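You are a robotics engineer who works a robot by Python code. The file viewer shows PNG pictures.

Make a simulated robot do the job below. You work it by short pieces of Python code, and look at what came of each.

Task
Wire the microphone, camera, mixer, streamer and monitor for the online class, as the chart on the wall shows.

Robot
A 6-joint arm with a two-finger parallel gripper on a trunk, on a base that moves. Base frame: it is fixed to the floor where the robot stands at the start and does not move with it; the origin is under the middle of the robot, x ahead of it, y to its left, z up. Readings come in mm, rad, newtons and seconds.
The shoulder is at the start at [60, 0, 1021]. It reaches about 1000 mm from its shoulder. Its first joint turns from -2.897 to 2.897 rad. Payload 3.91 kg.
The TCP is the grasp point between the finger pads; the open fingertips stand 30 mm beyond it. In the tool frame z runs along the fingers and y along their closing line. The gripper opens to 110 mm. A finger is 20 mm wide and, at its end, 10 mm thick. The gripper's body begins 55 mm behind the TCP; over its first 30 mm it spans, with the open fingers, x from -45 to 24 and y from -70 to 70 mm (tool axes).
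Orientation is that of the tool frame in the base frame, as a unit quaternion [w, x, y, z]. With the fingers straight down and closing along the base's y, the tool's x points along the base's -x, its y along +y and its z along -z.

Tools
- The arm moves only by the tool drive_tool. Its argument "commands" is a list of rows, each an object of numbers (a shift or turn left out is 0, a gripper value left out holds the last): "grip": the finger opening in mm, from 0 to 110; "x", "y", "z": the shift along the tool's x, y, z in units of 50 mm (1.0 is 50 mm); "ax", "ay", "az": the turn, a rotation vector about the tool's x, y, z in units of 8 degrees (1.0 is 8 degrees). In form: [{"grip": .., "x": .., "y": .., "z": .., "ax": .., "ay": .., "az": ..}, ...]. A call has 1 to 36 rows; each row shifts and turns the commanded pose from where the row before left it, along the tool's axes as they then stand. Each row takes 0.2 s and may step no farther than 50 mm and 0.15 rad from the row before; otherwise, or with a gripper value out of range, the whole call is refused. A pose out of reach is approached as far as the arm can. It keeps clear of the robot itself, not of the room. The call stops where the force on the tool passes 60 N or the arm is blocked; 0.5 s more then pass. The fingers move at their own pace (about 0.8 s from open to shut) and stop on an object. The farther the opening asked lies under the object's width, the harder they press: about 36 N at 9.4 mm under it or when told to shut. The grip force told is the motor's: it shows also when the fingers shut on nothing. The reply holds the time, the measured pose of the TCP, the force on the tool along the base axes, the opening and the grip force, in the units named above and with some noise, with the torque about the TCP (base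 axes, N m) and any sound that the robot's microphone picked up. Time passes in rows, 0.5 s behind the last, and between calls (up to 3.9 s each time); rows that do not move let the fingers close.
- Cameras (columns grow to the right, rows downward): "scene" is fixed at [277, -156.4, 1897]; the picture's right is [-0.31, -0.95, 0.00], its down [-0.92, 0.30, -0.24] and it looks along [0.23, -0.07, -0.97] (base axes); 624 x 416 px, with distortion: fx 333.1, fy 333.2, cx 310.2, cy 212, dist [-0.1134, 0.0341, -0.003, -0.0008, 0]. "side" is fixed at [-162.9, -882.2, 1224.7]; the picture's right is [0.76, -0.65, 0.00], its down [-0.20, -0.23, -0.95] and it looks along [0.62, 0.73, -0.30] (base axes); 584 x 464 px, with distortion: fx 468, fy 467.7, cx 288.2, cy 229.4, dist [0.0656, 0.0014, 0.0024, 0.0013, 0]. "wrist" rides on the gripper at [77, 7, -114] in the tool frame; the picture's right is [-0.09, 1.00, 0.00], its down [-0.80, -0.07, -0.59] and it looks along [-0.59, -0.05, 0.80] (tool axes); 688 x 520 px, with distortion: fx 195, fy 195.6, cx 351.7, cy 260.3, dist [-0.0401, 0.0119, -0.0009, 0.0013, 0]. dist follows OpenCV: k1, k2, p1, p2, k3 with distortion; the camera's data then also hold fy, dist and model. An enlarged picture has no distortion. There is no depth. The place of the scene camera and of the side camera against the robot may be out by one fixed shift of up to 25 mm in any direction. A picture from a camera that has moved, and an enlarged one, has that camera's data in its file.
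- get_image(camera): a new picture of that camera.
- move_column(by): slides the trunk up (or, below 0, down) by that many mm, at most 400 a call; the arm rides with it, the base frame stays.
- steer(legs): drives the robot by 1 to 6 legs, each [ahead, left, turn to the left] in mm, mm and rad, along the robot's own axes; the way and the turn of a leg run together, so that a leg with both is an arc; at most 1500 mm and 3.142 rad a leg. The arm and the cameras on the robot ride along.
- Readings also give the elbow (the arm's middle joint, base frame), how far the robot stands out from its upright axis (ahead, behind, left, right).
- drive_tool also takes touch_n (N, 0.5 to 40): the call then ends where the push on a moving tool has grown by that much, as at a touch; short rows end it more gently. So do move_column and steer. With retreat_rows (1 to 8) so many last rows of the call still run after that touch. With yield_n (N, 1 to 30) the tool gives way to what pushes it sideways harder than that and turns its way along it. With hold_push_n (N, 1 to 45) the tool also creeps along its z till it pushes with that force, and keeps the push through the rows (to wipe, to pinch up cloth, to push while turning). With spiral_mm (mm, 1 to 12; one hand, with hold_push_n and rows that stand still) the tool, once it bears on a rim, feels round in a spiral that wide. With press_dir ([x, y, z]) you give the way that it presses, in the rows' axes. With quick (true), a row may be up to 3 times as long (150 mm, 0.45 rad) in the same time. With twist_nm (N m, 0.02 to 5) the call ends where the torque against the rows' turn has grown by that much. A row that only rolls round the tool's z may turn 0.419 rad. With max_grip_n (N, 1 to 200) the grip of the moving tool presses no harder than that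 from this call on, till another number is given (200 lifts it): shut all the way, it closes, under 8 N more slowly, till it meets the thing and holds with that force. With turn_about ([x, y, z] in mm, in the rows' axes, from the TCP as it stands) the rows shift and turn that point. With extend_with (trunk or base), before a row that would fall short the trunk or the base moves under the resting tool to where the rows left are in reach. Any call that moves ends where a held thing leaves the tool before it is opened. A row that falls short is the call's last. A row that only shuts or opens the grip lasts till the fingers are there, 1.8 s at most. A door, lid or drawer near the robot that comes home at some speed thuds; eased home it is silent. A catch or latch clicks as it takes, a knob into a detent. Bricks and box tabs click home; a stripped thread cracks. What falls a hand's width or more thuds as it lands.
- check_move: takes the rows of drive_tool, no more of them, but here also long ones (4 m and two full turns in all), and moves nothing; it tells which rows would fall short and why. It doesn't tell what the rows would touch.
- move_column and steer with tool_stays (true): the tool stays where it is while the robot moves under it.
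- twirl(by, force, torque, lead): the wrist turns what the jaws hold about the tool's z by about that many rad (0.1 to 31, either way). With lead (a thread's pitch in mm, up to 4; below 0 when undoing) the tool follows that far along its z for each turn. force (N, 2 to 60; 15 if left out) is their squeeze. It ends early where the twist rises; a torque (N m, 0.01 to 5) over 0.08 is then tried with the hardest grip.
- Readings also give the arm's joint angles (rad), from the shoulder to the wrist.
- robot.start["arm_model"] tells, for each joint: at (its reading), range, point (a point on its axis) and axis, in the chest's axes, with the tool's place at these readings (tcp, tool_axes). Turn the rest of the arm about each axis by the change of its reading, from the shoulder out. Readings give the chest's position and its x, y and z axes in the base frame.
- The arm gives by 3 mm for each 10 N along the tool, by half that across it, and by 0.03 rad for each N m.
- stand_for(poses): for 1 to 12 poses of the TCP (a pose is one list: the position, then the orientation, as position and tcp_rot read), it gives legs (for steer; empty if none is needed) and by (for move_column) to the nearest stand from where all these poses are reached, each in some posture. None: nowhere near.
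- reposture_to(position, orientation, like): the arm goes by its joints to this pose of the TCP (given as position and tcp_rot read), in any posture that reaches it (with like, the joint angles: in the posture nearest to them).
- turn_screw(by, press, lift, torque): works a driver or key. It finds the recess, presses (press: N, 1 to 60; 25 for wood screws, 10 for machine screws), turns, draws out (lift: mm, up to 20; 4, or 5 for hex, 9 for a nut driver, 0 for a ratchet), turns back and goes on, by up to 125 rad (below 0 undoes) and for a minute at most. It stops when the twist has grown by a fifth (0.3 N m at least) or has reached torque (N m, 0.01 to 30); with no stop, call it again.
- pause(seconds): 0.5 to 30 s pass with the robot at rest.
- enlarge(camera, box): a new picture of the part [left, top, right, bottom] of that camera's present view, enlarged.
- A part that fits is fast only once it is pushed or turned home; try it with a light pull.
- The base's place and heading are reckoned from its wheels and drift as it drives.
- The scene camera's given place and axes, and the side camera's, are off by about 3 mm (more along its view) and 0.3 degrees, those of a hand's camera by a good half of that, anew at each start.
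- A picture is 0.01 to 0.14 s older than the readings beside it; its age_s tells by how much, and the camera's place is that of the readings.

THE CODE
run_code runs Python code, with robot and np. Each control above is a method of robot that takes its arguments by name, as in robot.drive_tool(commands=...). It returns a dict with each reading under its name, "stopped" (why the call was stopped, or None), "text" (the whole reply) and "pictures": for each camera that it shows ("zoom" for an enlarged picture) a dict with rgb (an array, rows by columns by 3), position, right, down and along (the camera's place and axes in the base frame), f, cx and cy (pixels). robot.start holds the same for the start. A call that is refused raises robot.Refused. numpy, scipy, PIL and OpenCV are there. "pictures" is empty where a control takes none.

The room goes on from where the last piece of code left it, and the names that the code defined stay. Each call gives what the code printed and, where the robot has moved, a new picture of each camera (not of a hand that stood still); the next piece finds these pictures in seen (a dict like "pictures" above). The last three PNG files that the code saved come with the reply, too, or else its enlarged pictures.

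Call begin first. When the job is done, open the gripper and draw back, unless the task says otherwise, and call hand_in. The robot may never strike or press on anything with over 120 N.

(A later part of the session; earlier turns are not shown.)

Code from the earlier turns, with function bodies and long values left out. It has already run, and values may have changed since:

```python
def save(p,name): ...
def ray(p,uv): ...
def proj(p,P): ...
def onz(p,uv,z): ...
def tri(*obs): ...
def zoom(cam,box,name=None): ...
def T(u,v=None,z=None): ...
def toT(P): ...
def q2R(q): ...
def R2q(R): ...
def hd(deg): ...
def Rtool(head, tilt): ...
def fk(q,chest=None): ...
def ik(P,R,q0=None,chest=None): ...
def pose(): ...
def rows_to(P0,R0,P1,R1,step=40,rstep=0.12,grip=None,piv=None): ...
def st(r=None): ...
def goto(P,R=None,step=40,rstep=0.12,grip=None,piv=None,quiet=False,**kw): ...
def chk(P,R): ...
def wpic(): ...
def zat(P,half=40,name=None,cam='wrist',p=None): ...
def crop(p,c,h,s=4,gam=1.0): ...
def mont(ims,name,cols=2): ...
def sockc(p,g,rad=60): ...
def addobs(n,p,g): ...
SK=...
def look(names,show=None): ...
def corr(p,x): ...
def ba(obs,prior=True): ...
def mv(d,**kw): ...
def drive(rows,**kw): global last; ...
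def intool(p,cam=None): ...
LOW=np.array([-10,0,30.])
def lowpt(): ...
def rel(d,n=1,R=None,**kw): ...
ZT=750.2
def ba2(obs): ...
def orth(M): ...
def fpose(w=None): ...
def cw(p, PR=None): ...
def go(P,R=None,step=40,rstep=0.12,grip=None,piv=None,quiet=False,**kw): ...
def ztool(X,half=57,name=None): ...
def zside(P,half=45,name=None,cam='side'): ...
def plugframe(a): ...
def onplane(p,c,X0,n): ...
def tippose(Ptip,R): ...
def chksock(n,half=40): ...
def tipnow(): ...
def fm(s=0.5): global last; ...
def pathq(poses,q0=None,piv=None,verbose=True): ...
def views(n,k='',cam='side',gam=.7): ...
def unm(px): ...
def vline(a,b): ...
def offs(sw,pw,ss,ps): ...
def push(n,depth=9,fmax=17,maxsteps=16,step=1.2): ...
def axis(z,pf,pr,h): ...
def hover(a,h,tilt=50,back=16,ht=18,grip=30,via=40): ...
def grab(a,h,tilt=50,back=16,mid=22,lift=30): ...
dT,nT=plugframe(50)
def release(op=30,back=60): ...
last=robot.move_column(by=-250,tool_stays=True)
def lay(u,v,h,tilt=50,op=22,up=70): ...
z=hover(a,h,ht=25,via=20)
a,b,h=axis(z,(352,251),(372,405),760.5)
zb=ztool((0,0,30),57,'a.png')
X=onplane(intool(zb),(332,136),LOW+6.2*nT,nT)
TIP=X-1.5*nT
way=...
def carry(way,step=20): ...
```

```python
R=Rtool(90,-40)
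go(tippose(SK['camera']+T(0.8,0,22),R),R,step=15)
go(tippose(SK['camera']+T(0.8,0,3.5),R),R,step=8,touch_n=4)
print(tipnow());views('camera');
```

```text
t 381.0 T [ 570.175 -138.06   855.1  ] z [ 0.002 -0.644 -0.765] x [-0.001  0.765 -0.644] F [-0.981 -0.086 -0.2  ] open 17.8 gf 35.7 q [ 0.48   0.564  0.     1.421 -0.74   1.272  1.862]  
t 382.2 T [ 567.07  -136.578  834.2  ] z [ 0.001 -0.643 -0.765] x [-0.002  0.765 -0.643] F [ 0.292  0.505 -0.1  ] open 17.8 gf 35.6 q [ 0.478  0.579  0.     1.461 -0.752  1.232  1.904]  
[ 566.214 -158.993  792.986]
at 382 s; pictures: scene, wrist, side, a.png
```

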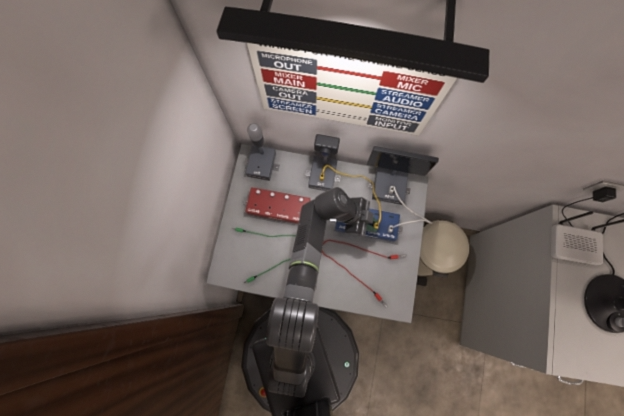

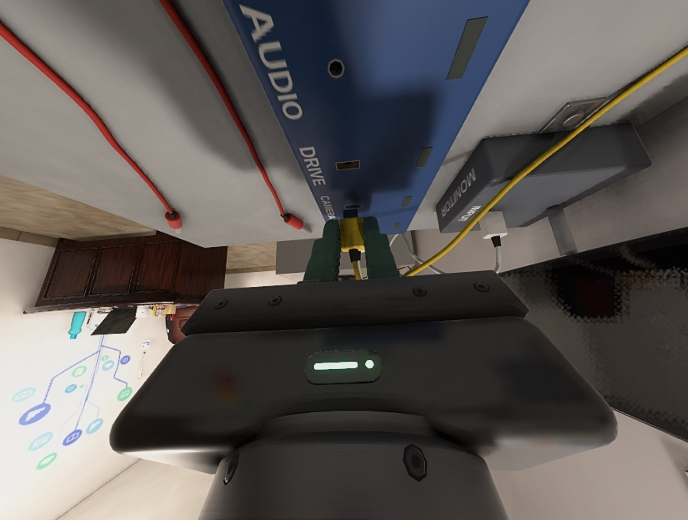

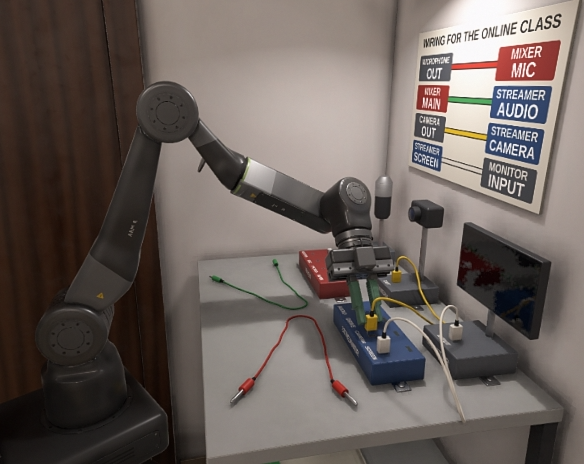

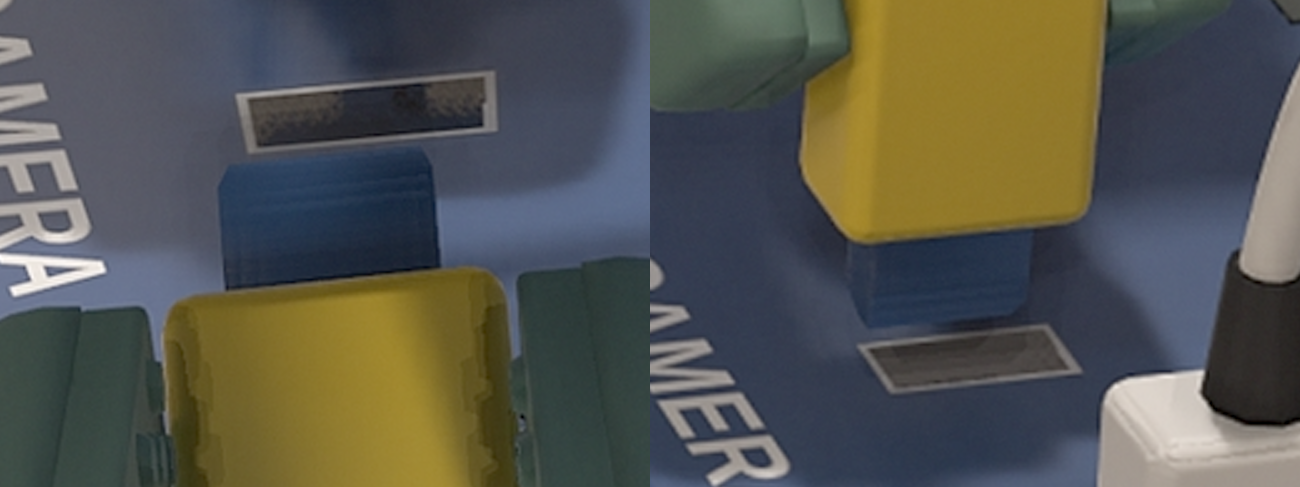

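```python
d=offs((368,112),(326,175),(969,358),(939,288));rel(d+[0,0,-1])
print(tipnow());views('camera');
```

```text
move by [ 2.542 -0.191  0.   ]
[ 569.888 -159.049  791.843]
at 383 s; pictures: scene, wrist, side, a.png
```

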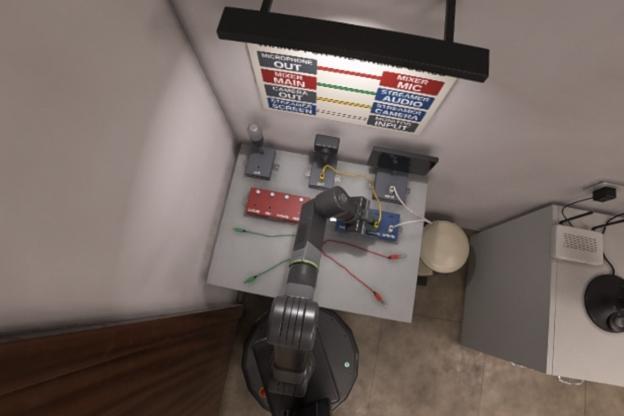

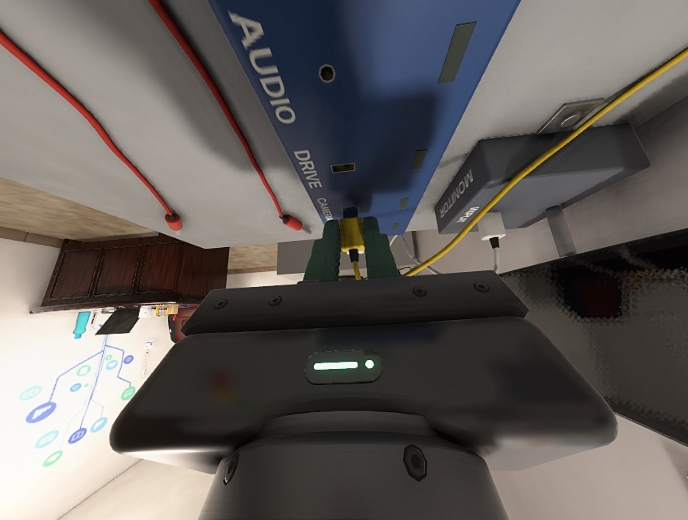

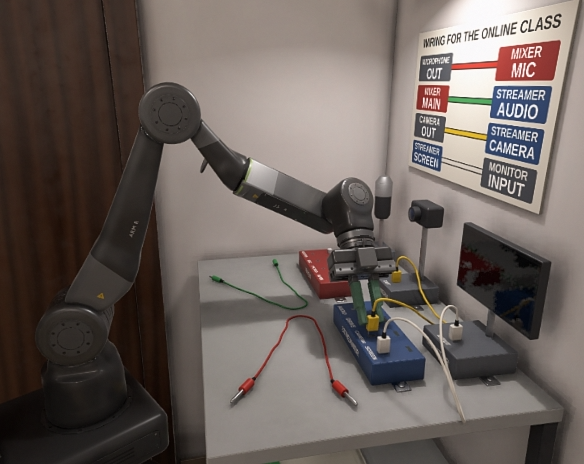

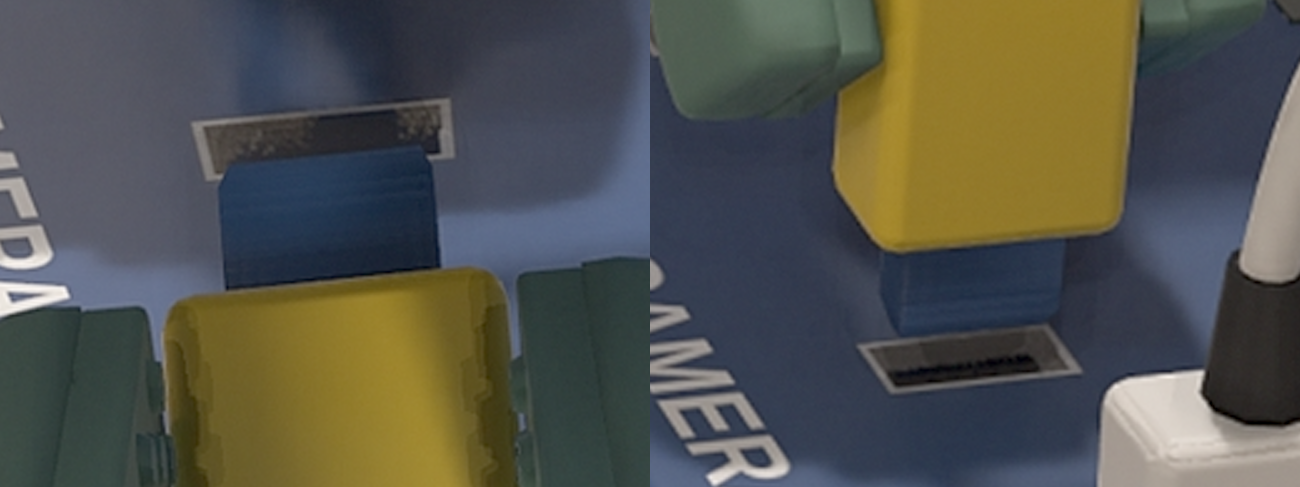

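```python
d=offs((324,139),(326,175),(969,358),(971,298))
rel((0,0,-6),12,touch_n=4);print(tipnow(),fm())
if tipnow()[2]<789.8: print(push('camera'))
views('camera');
```

```text
move by [ 0.011 -0.271  0.   ]
  | stopped in row 12: the force on the tool changed by as much as was asked; the commanded pose now lies on the row's line, as far along as the tool got
[ 569.298 -159.821  787.567] [-0.29   0.525 -1.   ]
[ 569.235 -159.57   788.065] [ 0.881 -1.798  3.   ] [-0.063  0.011  0.04 ]
[ 569.247 -159.502  787.681] [-0.62   0.914  4.7  ] [-0.095  0.027 -0.01 ]
[ 569.32  -159.514  786.801] [ 0.512 -1.545  6.8  ] [-0.156 -0.007  0.04 ]
[ 569.131 -159.636  786.42 ] [-0.447 -0.019  6.6  ] [-0.144  0.012  0.   ]
[ 568.606 -159.888  785.102] [ 0.631 -0.108  8.7  ] [-0.206  0.     0.02 ]
[ 568.936 -160.021  784.742] [ 0.233 -0.214 11.3  ] [-0.248  0.034  0.01 ]
  | heard: snap
[ 569.037 -159.139  782.743] [-0.946 -2.009  8.6  ] [-0.279  0.029 -0.02 ]
[ 569.423 -159.579  780.928] [ 0.583 -0.02   9.5  ] [-0.191 -0.026  0.02 ]
[ 569.443 -159.604  780.89 ] [-0.184  0.127  9.4  ] [-0.2   -0.031  0.04 ]
[ 569.107 -159.652  780.77 ] [-0.438 -0.242 12.3  ] [-0.242  0.003  0.01 ]
[ 569.121 -159.813  780.713] [ 0.233 -0.214 15.5  ] [-0.311 -0.058  0.04 ]
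[ 569.341 -159.17   781.139] [ 0.523 -0.739 17.9  ] [-0.368 -0.078  0.02 ]
True
at 400 s; pictures: scene, wrist, side, a.png
```

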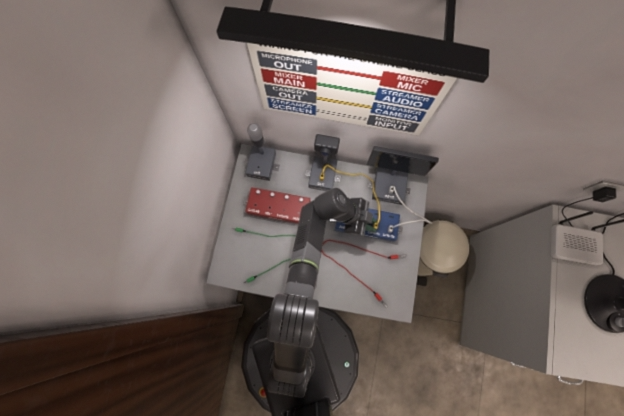

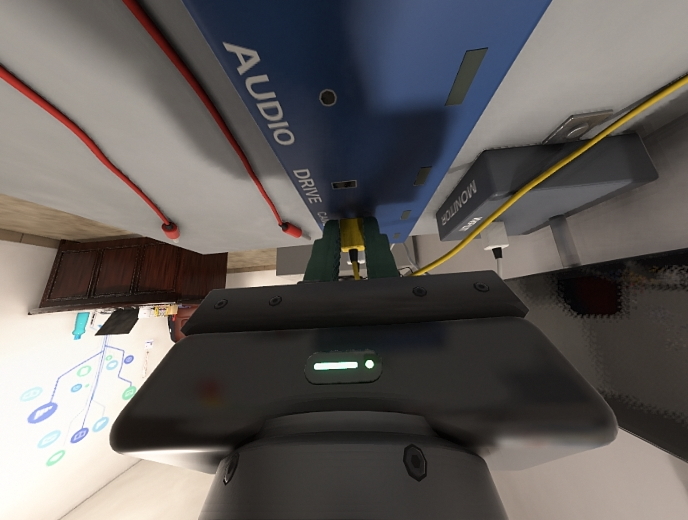

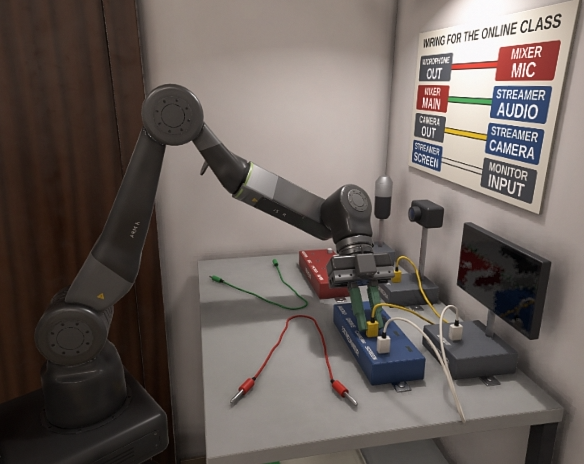

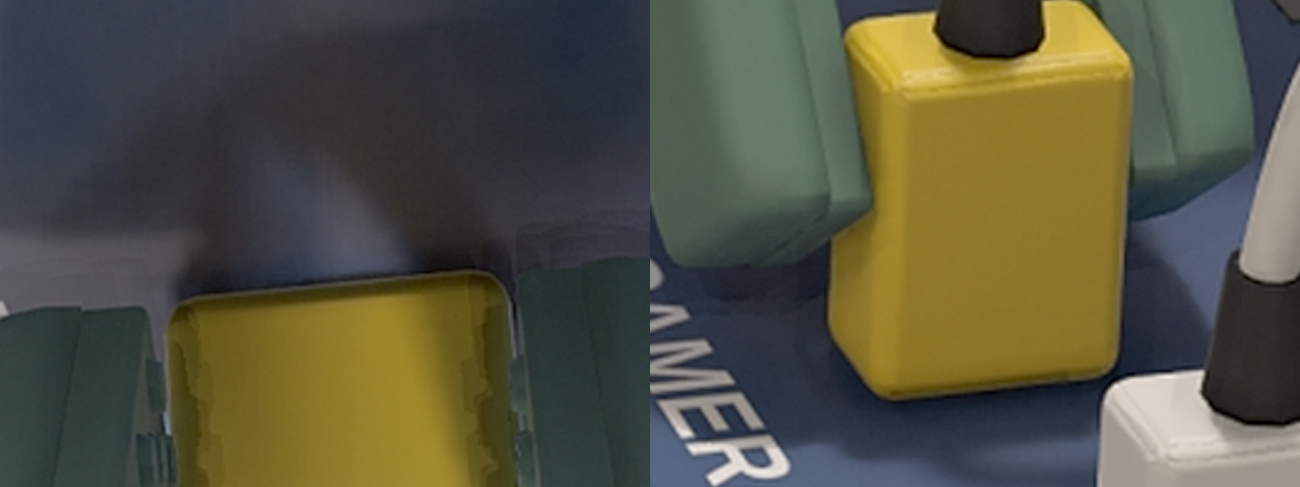

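```python
release(28,80)
rel((-40,0,50),2)
go(T(460,120,930),Rtool(90,10),grip=24)
z=hover(np.array([478.5,305.5]),90,tilt=45,ht=28,grip=24)
```

```text
[ 0.922 -0.633  8.   ]
[0.758 0.076 4.5  ]
  | mean force: [0.34, 0.66, 0.07]
t 406.6 T [569.396 -86.037 882.2  ] z [-0.002 -0.643 -0.766] x [ 0.002  0.766 -0.643] F [-0.311 -0.058  0.5  ] open 27.7 gf 0.1 q [ 0.379  0.539  0.     1.374 -0.705  1.393  1.89 ]  
t 410.3 T [460.581 120.386 929.5  ] z [-0.003  0.175 -0.985] x [0.    0.985 0.175] F [-0.039 -0.136  0.   ] open 23.6 gf 0.0 q [0.213 0.229 0.    1.368 0.168 1.497 1.854]  
t 413.1 T [478.164 276.391 806.2  ] z [ 0.     0.71  -0.705] x [-0.     0.705  0.71 ] F [-0.585 -1.009  0.5  ] open 23.6 gf 0.1 q [0.176 0.449 0.    1.518 0.874 1.065 1.497]
at 413 s; pictures: scene, wrist, side, a.png
```

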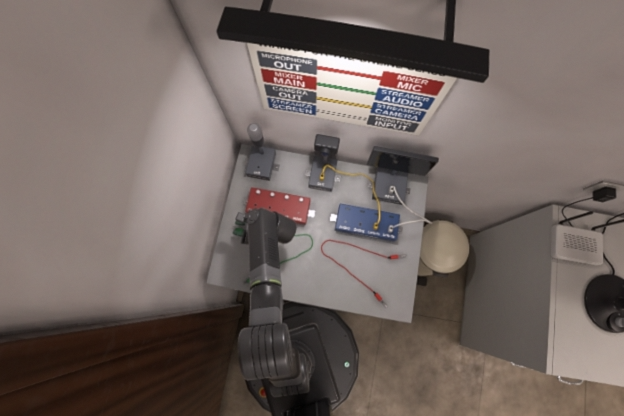

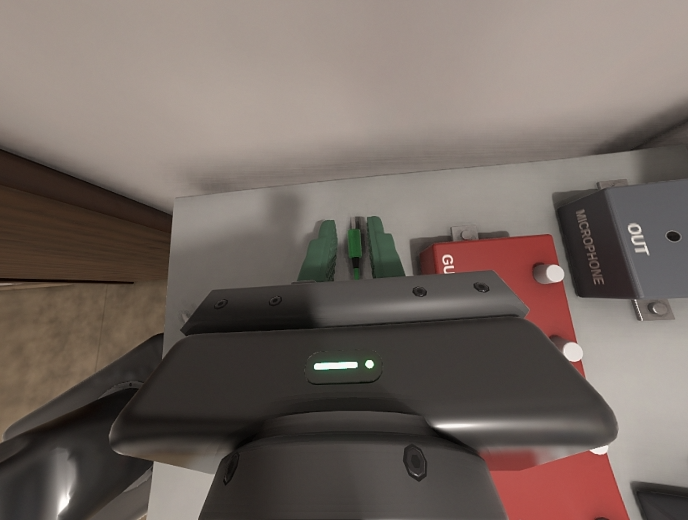

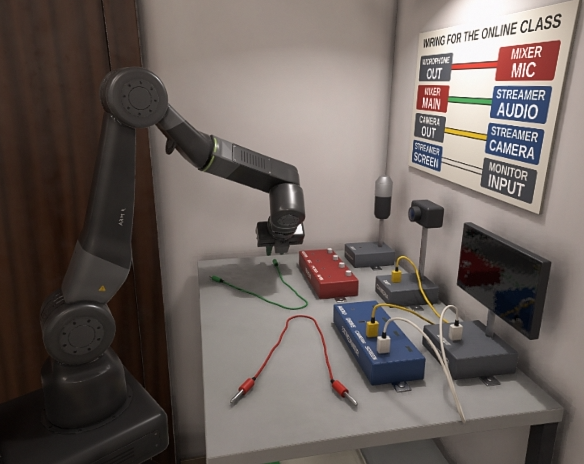

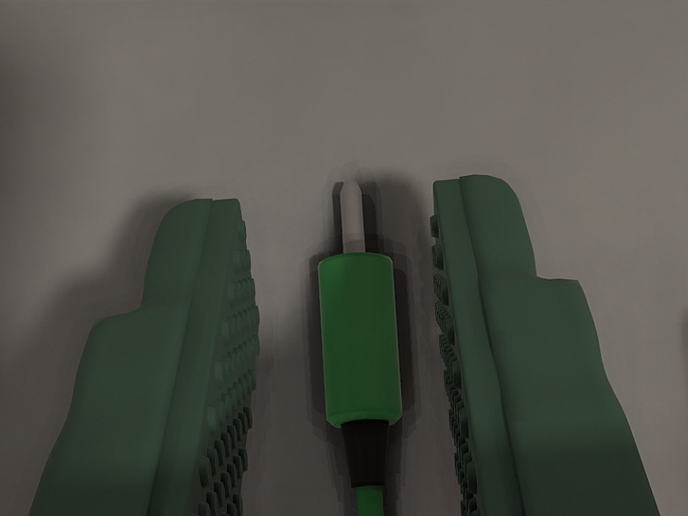

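```python
a,b,h=axis(z,(355,259),(364.5,420),ZT+6);_,_,h=axis(z,(350.5,178),(364.5,420),ZT+6)
print(grab(a,h,tilt=45,back=17,mid=15))
zb=ztool((0,0,30),57,'a.png')
```

```text
front [478.684 305.825 756.2  ] rear [478.272 279.532 756.2  ] head 89.10207877341702 len 26.295921467765226
front [478.944 319.488 756.2  ] rear [478.272 279.532 756.2  ] head 89.03703598797198 len 39.96190890045317
  | stopped in row 9: the force on the tool changed by as much as was asked; the commanded pose now lies on the row's line, as far along as the tool got
touch 750.493664442749
  | mean force: [-0.09, -0.04, 0.14]
  | mean force: [0.25, -0.07, -0.18]
t 419.0 T [478.909 274.631 779.9  ] z [ 0.01   0.71  -0.704] x [0.016 0.704 0.71 ] F [-0.456  0.205  1.   ] open 10.3 gf 35.8 q [0.18  0.487 0.    1.546 0.904 1.018 1.45 ]  
t 420.8 T [477.863 276.11  809.4  ] z [ 0.01   0.71  -0.704] x [0.016 0.704 0.71 ] F [-0.156 -0.544 -1.3  ] open 10.3 gf 35.6 q [0.175 0.438 0.    1.518 0.871 1.061 1.522]  
True
at 421 s; pictures: scene, wrist, side, b.png, a.png
```

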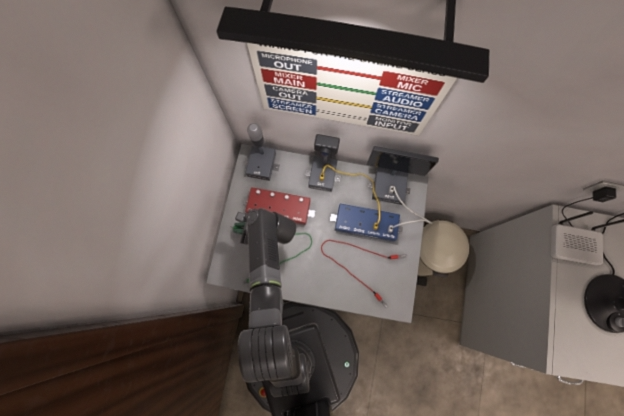

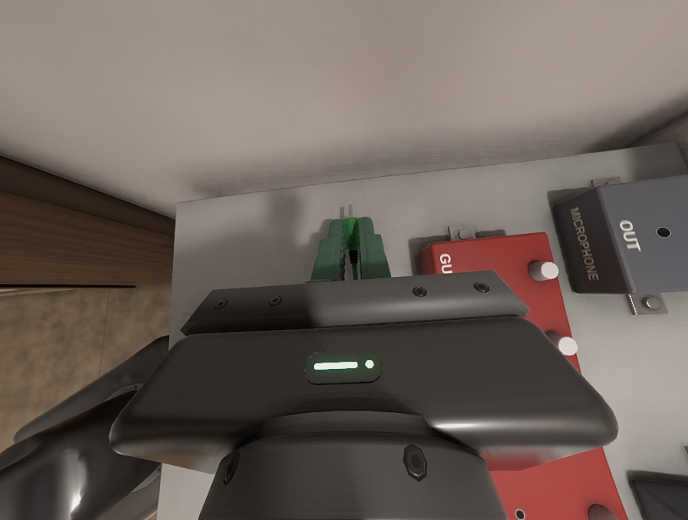

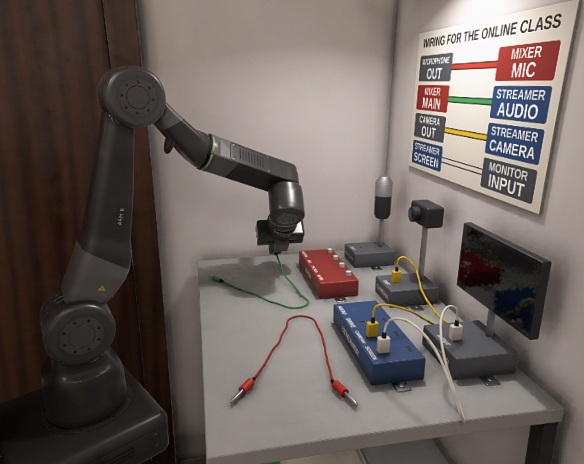

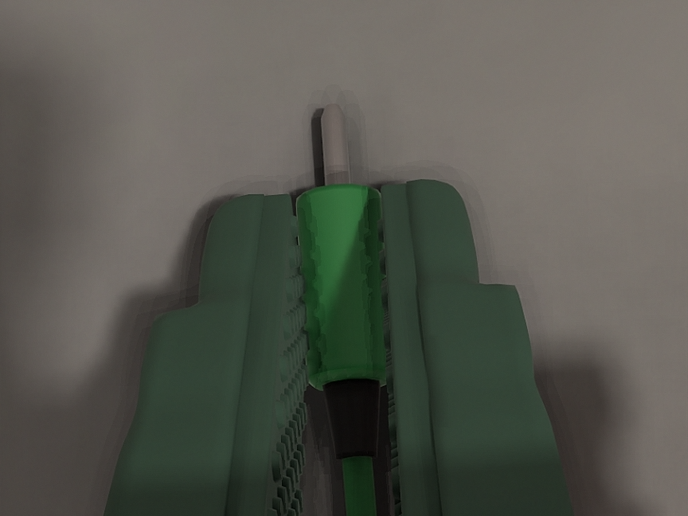

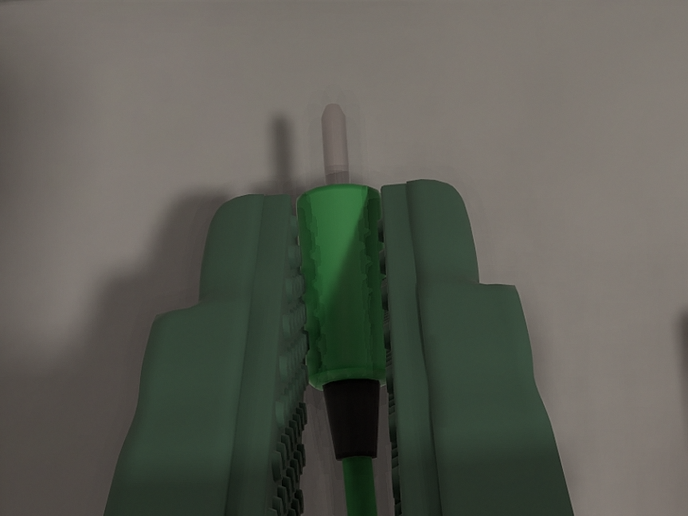

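```python
dT,nT=plugframe(45)
TIP=onplane(intool(zb),(332.5,103),LOW+5.2*nT,nT);print(TIP,(TIP-LOW)@dT)
R=Rtool(180,-45)
way=[((460,230,860),Rtool(90,40)),((450,110,880),Rtool(135,0)),((510,98,860),R),(toT(SK['main'])+[0,0,25],R)]
pathq([(tippose(T(p),R),R) for p,R in way]+[(tippose(SK['main']-[0,0,13],R),R)],piv=TIP)
carry(way)
go(tippose(SK['main']+[0,0,4.5],R),R,step=8,touch_n=4)
print(tipnow());views('main');zside(SK['main']+[0,0,25],40,'b.png');
```

```text
[14.908  0.093 47.554] 30.024980036697368
q [0.32 0.27 0.   1.48 0.71 1.31 1.59] min|q6| 1.07 max|q6| 1.31 max|q5| 0.86 max|q7| 1.59 maxq4 1.52 e 0.0 elbow [ 119.   42. 1200.] wrist [ 460.   56. 1044.]
q [0.18 0.23 0.   1.39 0.   1.52 1.11] min|q6| 1.34 max|q6| 1.53 max|q5| 0.67 max|q7| 1.57 maxq4 1.46 e 0.0 elbow [ 102.   46. 1202.] wrist [ 461.   99. 1133.]
q [ 0.09  0.04  0.    1.94 -0.63  0.5   0.87] min|q6| 0.50 max|q6| 1.46 max|q5| 0.63 max|q7| 1.08 maxq4 1.94 e 0.0 elbow [  23.   17. 1204.] wrist [ 342.   98. 1049.]
q [ 0.18  0.23  0.    1.91 -0.77  0.33  0.98] min|q6| 0.33 max|q6| 0.49 max|q5| 0.77 max|q7| 0.98 maxq4 1.94 e 0.0 elbow [  99.   46. 1203.] wrist [ 399.   98. 1005.]
q [ 0.24  0.29  0.    2.01 -1.19  0.2   1.37] min|q6| 0.20 max|q6| 0.33 max|q5| 1.19 max|q7| 1.37 maxq4 2.01 e 0.0 elbow [ 126.   50. 1199.] wrist [399.  98. 967.]
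t 422.8 T [459.149 187.018 887.4  ] z [-0.002  0.641 -0.767] x [0.005 0.767 0.641] F [-1.097  0.536 -0.6  ] open 10.3 gf 35.9 q [0.318 0.269 0.    1.48  0.71  1.314 1.602]  
t 425.8 T [463.785  98.273 925.9  ] z [ 0.007  0.003 -1.   ] x [-0.706  0.708 -0.002] F [ 0.195  0.68  -0.2  ] open 10.3 gf 35.8 q [0.18  0.239 0.    1.389 0.002 1.506 1.112]  
t 428.3 T [485.728  99.098 904.1  ] z [ 0.704  0.005 -0.71 ] x [-0.71  -0.005 -0.704] F [ 0.475 -0.652 -1.   ] open 10.0 gf 36.2 q [ 0.091  0.04   0.     1.939 -0.618  0.504  0.855]  
t 430.3 T [543.171  99.789 858.1  ] z [ 0.704  0.006 -0.71 ] x [-0.71  -0.002 -0.704] F [-0.069 -0.495 -0.1  ] open 10.0 gf 35.9 q [ 0.173  0.232  0.     1.908 -0.759  0.335  0.969]  
t 432.1 T [544.934  97.222 839.3  ] z [ 0.71  -0.006 -0.704] x [-0.704 -0.    -0.71 ] F [ 0.359 -0.03   0.3  ] open 10.0 gf 35.9 q [ 0.204  0.26   0.     1.963 -0.972  0.267  1.171]  
[567.424  96.164 796.349]
at 435 s; pictures: scene, wrist, side, a.png, b.png
```

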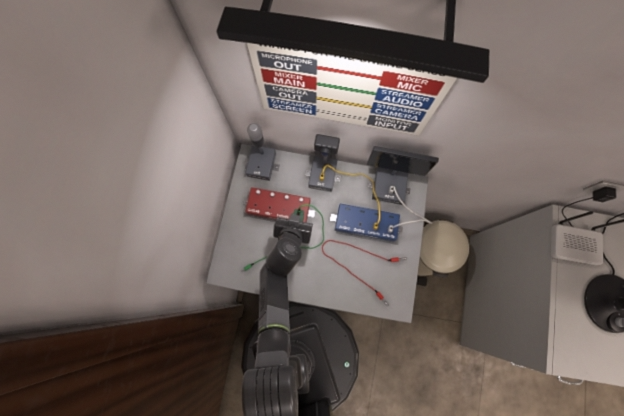

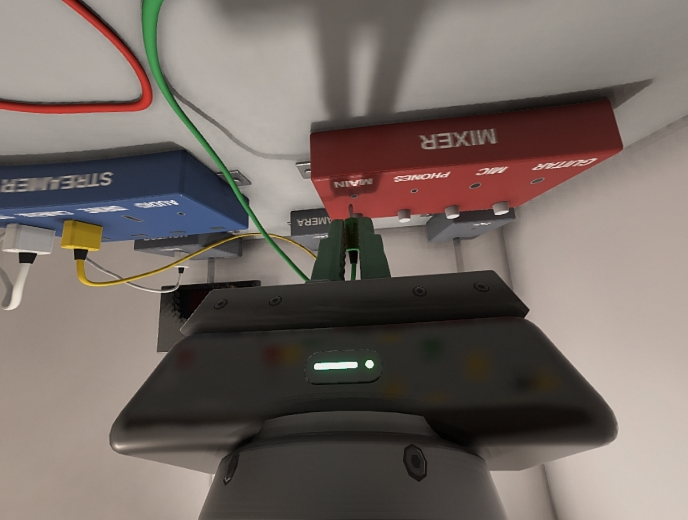

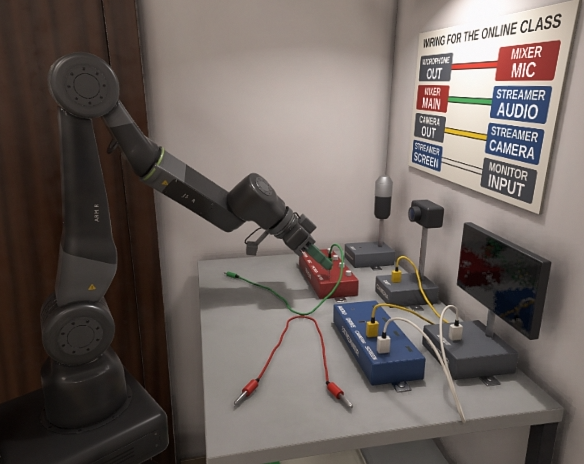

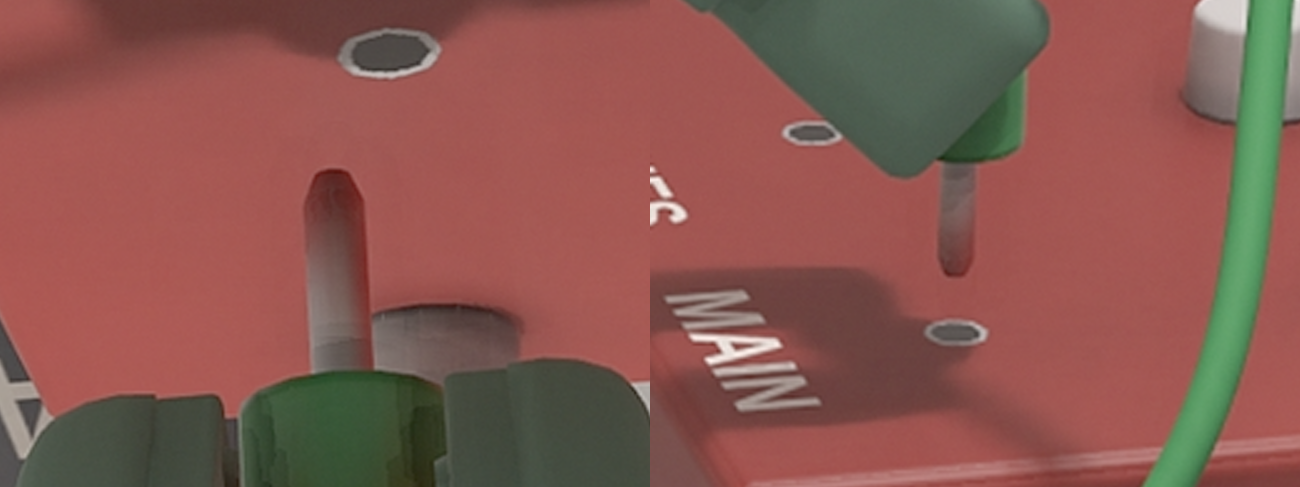

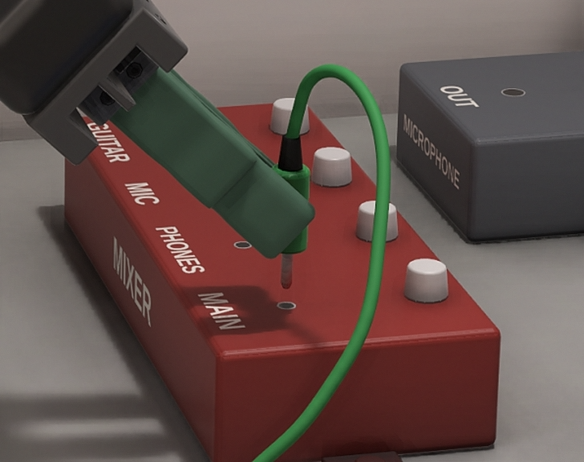

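```python
d=offs((389,53),(333,180),(956,332),(956,270));offs((333,180),(342,370),(956,270),(960,165))
rel((0,0,15))
last=robot.move_column(by=-90,tool_stays=True);st()
go(tippose(SK['main']+T(0.2,1.2,12),R),R,step=8,quiet=True)
go(tippose(SK['main']+T(0.2,1.2,3),R),R,step=5,touch_n=4)
print(tipnow());views('main');
```

```text
move by [1.249 3.57  0.   ]
move by [-0.031  0.221  0.   ]
t 441.0 T [545.012  97.494 855.9  ] z [ 0.711 -0.008 -0.703] x [-0.703 -0.    -0.711] F [ 0.048 -0.088 -0.3  ] open 10.0 gf 35.7 q [ 0.141  0.131  0.     1.707 -0.475  0.604  0.661]  
t 442.6 T [544.673  98.106 837.5  ] z [ 0.701 -0.001 -0.713] x [-0.713  0.006 -0.701] F [-0.009  0.223 -0.3  ] open 10.0 gf 36.0 q [ 0.145  0.148  0.     1.742 -0.489  0.56   0.693]  
[566.583  98.176 793.34 ]
at 443 s; pictures: scene, wrist, side, a.png
```

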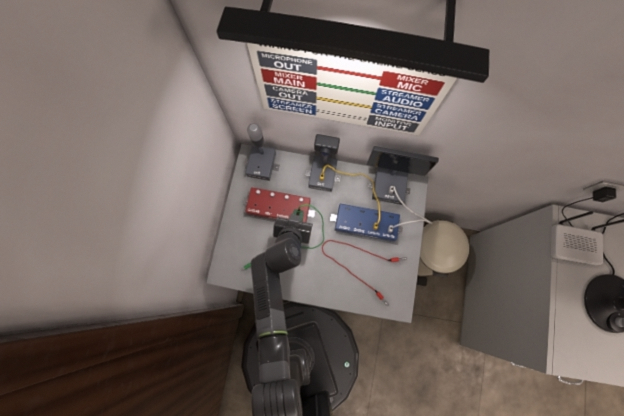

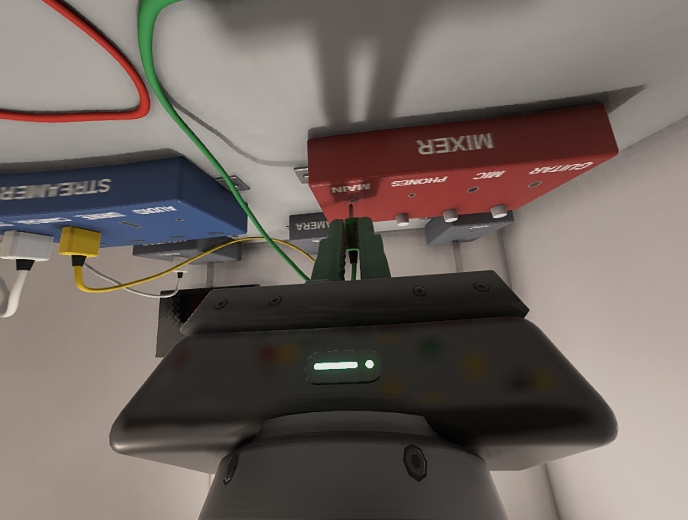

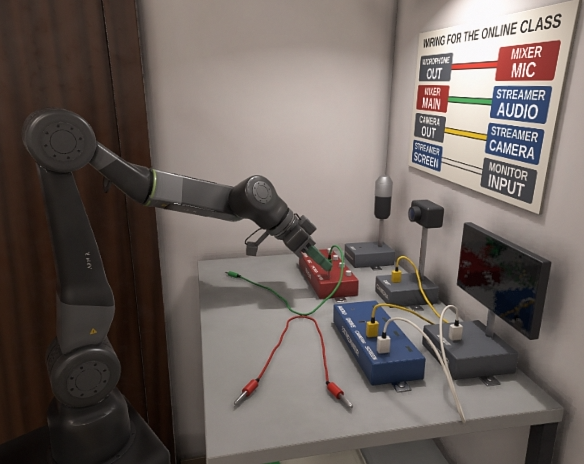

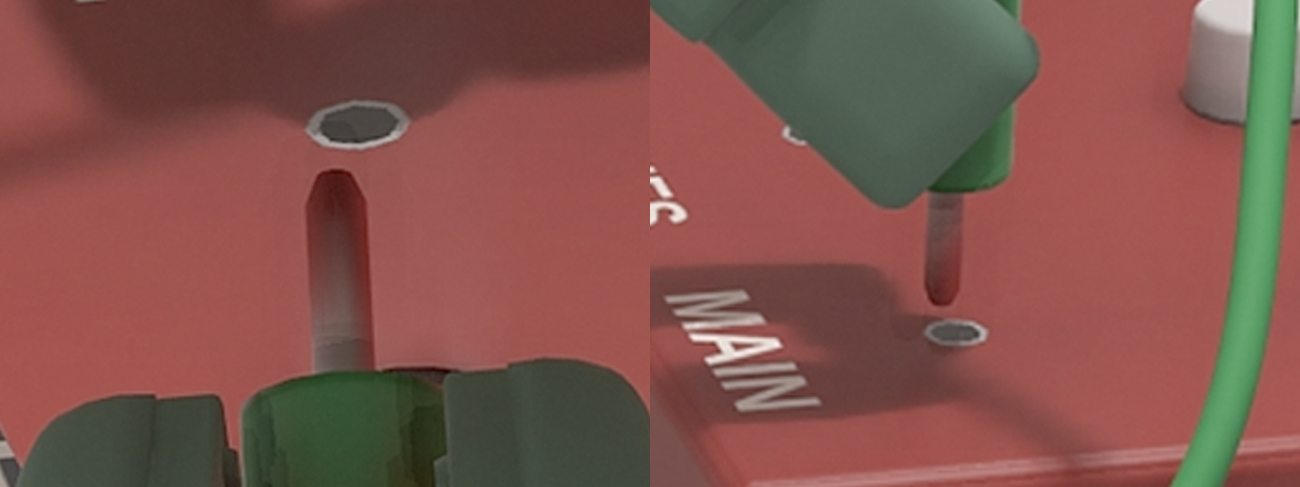

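```python
d=offs((358,124),(335,180),(956,332),(943,300));rel(d+[0,0,-1])
print(tipnow());views('main');
```

```text
move by [1.791 1.462 0.   ]
[567.954 100.658 793.062]
at 443 s; pictures: scene, wrist, side, a.png
```

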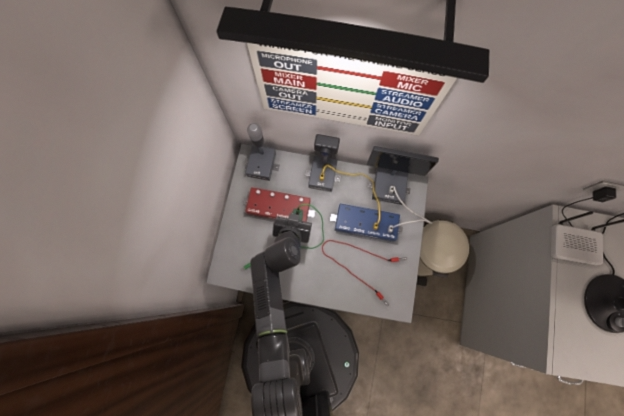

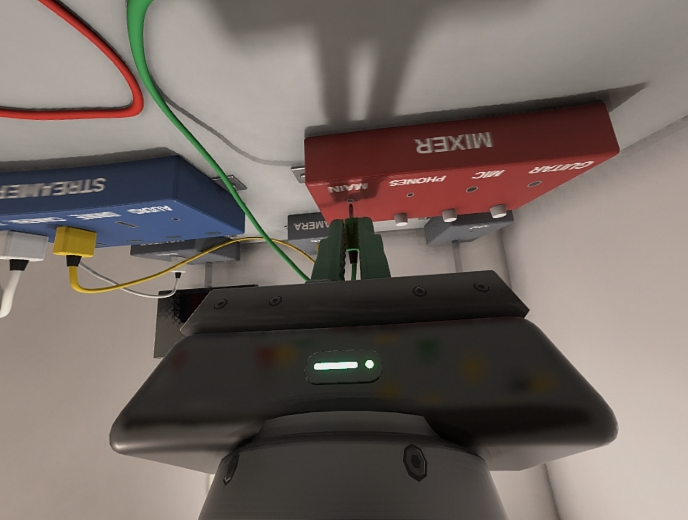

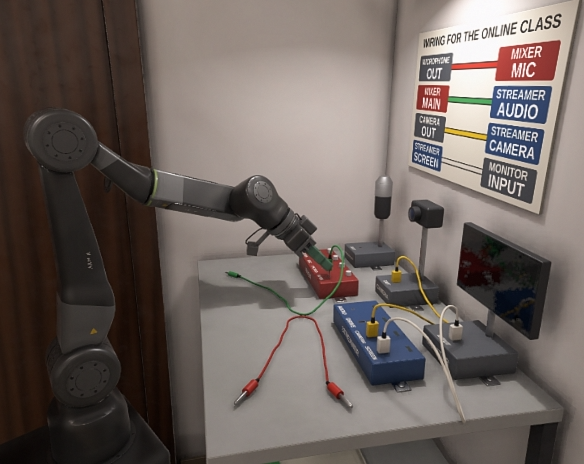

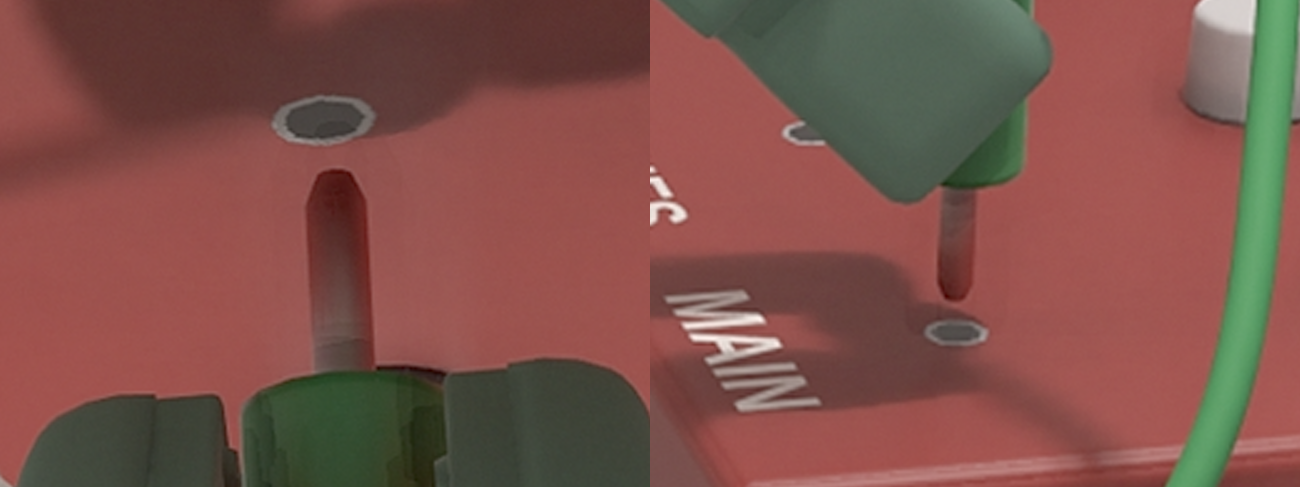

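```python
d=offs((324,119),(335,180),(956,332),(955,296));rel(d*0.7)
rel((0,0,-9),18,touch_n=4);print(tipnow(),fm())
if tipnow()[2]<789.3: print(push('main',maxsteps=20))
views('main');
```

```text
move by [ 0.089 -0.358  0.   ]
  | stopped in row 12: the force on the tool changed by as much as was asked; the commanded pose now lies on the row's line, as far along as the tool got
[567.894  99.415 787.56 ] [-1.011 -0.445 -1.   ]
[568.289 100.42  786.65 ] [-0.402 -2.165  1.   ] [-0.05   0.007  0.01 ]
[568.033  99.681 785.683] [-0.371 -0.776  2.2  ] [-0.02  -0.046  0.03 ]
[567.979  99.813 785.276] [-0.702 -1.417  2.8  ] [-0.017 -0.032 -0.03 ]
[567.879  99.989 785.586] [-1.391 -0.998  3.8  ] [-0.03  -0.028 -0.01 ]
[568.345 100.252 782.946] [-0.33   0.389  3.4  ] [-0.003 -0.036  0.01 ]
[567.816 100.111 781.933] [2.808 0.296 4.8  ] [ 0.044 -0.204  0.   ]
[567.808 100.085 781.328] [-1.136  0.4    5.7  ] [-0.003 -0.139  0.01 ]
[567.995  99.748 780.983] [-1.787 -0.074  5.6  ] [-0.016 -0.054  0.01 ]
[568.528  99.647 780.699] [-1.37  -0.415  8.3  ] [-0.028 -0.073 -0.05 ]
[568.418  99.417 780.392] [ 0.689 -0.419  8.4  ] [-0.019 -0.193 -0.04 ]
[568.833  99.948 779.746] [-1.534  0.294 10.3  ] [-0.037 -0.181  0.   ]
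[568.817  99.91  779.562] [-0.175 -0.097 10.8  ] [ 0.014 -0.232 -0.01 ]
  | heard: snap
[568.031 100.135 777.04 ] [-1.81  -1.687  7.5  ] [-0.026 -0.117 -0.04 ]
[567.954  99.416 775.92 ] [-0.194  0.35   8.4  ] [-0.01  -0.188  0.   ]
[568.08   99.917 775.859] [ 0.166  0.32  11.6  ] [-0.034 -0.248  0.02 ]
[568.317  99.966 776.106] [ 0.38   0.553 11.8  ] [-0.033 -0.292 -0.01 ]
[568.697 100.045 775.92 ] [ 0.261 -0.884 14.5  ] [-0.053 -0.338  0.01 ]
[568.76  100.605 776.089] [ 0.397 -0.923 17.   ] [-0.106 -0.345  0.   ]
[568.466  99.733 775.761] [ 0.981  0.086 19.7  ] [-0.099 -0.42   0.   ]
True
at 469 s; pictures: scene, wrist, side, a.png
```

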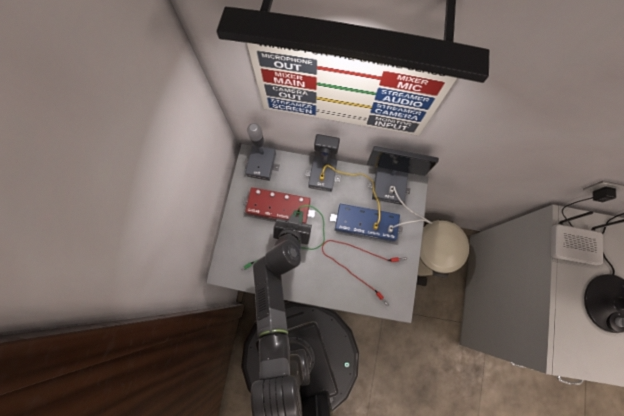

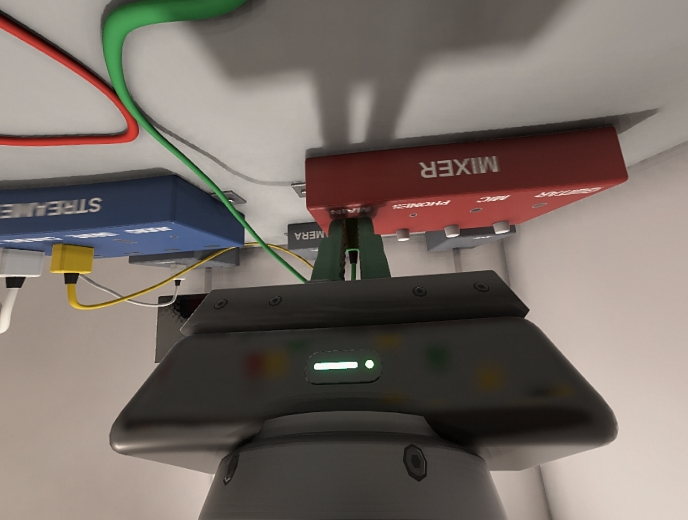

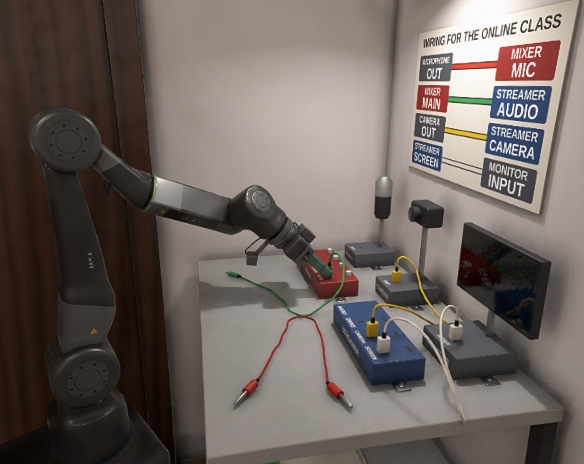

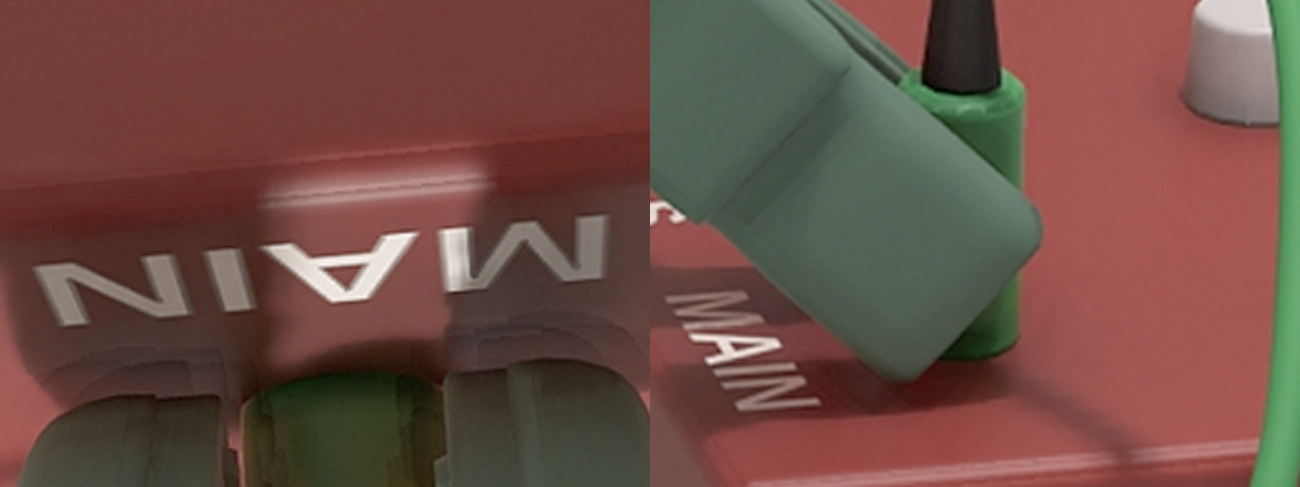

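```python
release(22,60)
rel((0,0,60),2)
go(T(440,120,920),Rtool(135,0),grip=60)
last=robot.move_column(by=100,tool_stays=True);st()
go(T(370,150,880),Rtool(125,36))
w=cw(wpic());z=cw(zat(T(350,205,756),57,'a.png',p=w));zoom('side',[200,230,450,420],'b.png');
```

```text
[ 0.272 -0.078  9.4  ]
[-0.65   0.555  4.4  ]
  | mean force: [-0.25, 0.1, 0.08]
t 475.3 T [503.697  99.667 860.   ] z [ 0.704 -0.006 -0.71 ] x [-0.71  -0.001 -0.704] F [ 0.106 -0.398 -0.2  ] open 22.0 gf 0.2 q [ 0.091  0.04   0.     1.785 -0.504  0.644  0.717]  
t 478.5 T [441.386 119.138 916.5  ] z [ 0.002 -0.    -1.   ] x [-0.707  0.708 -0.002] F [0.175 0.097 0.   ] open 60.0 gf 0.2 q [0.113 0.183 0.    1.227 0.    1.728 1.18 ]  
t 480.5 T [441.308 118.867 916.1  ] z [ 0.002 -0.    -1.   ] x [-0.707  0.708 -0.002] F [-0.68   0.195 -0.6  ] open 60.0 gf 0.0 q [0.113 0.208 0.    1.471 0.    1.459 1.178]  
t 482.1 T [371.587 149.667 883.5  ] z [-0.334  0.484 -0.809] x [-0.468  0.66   0.588] F [ 0.436 -0.788 -0.7  ] open 60.0 gf 0.0 q [0.309 0.234 0.    1.555 0.571 1.625 1.105]
at 482 s; pictures: scene, wrist, side, a.png, b.png
```

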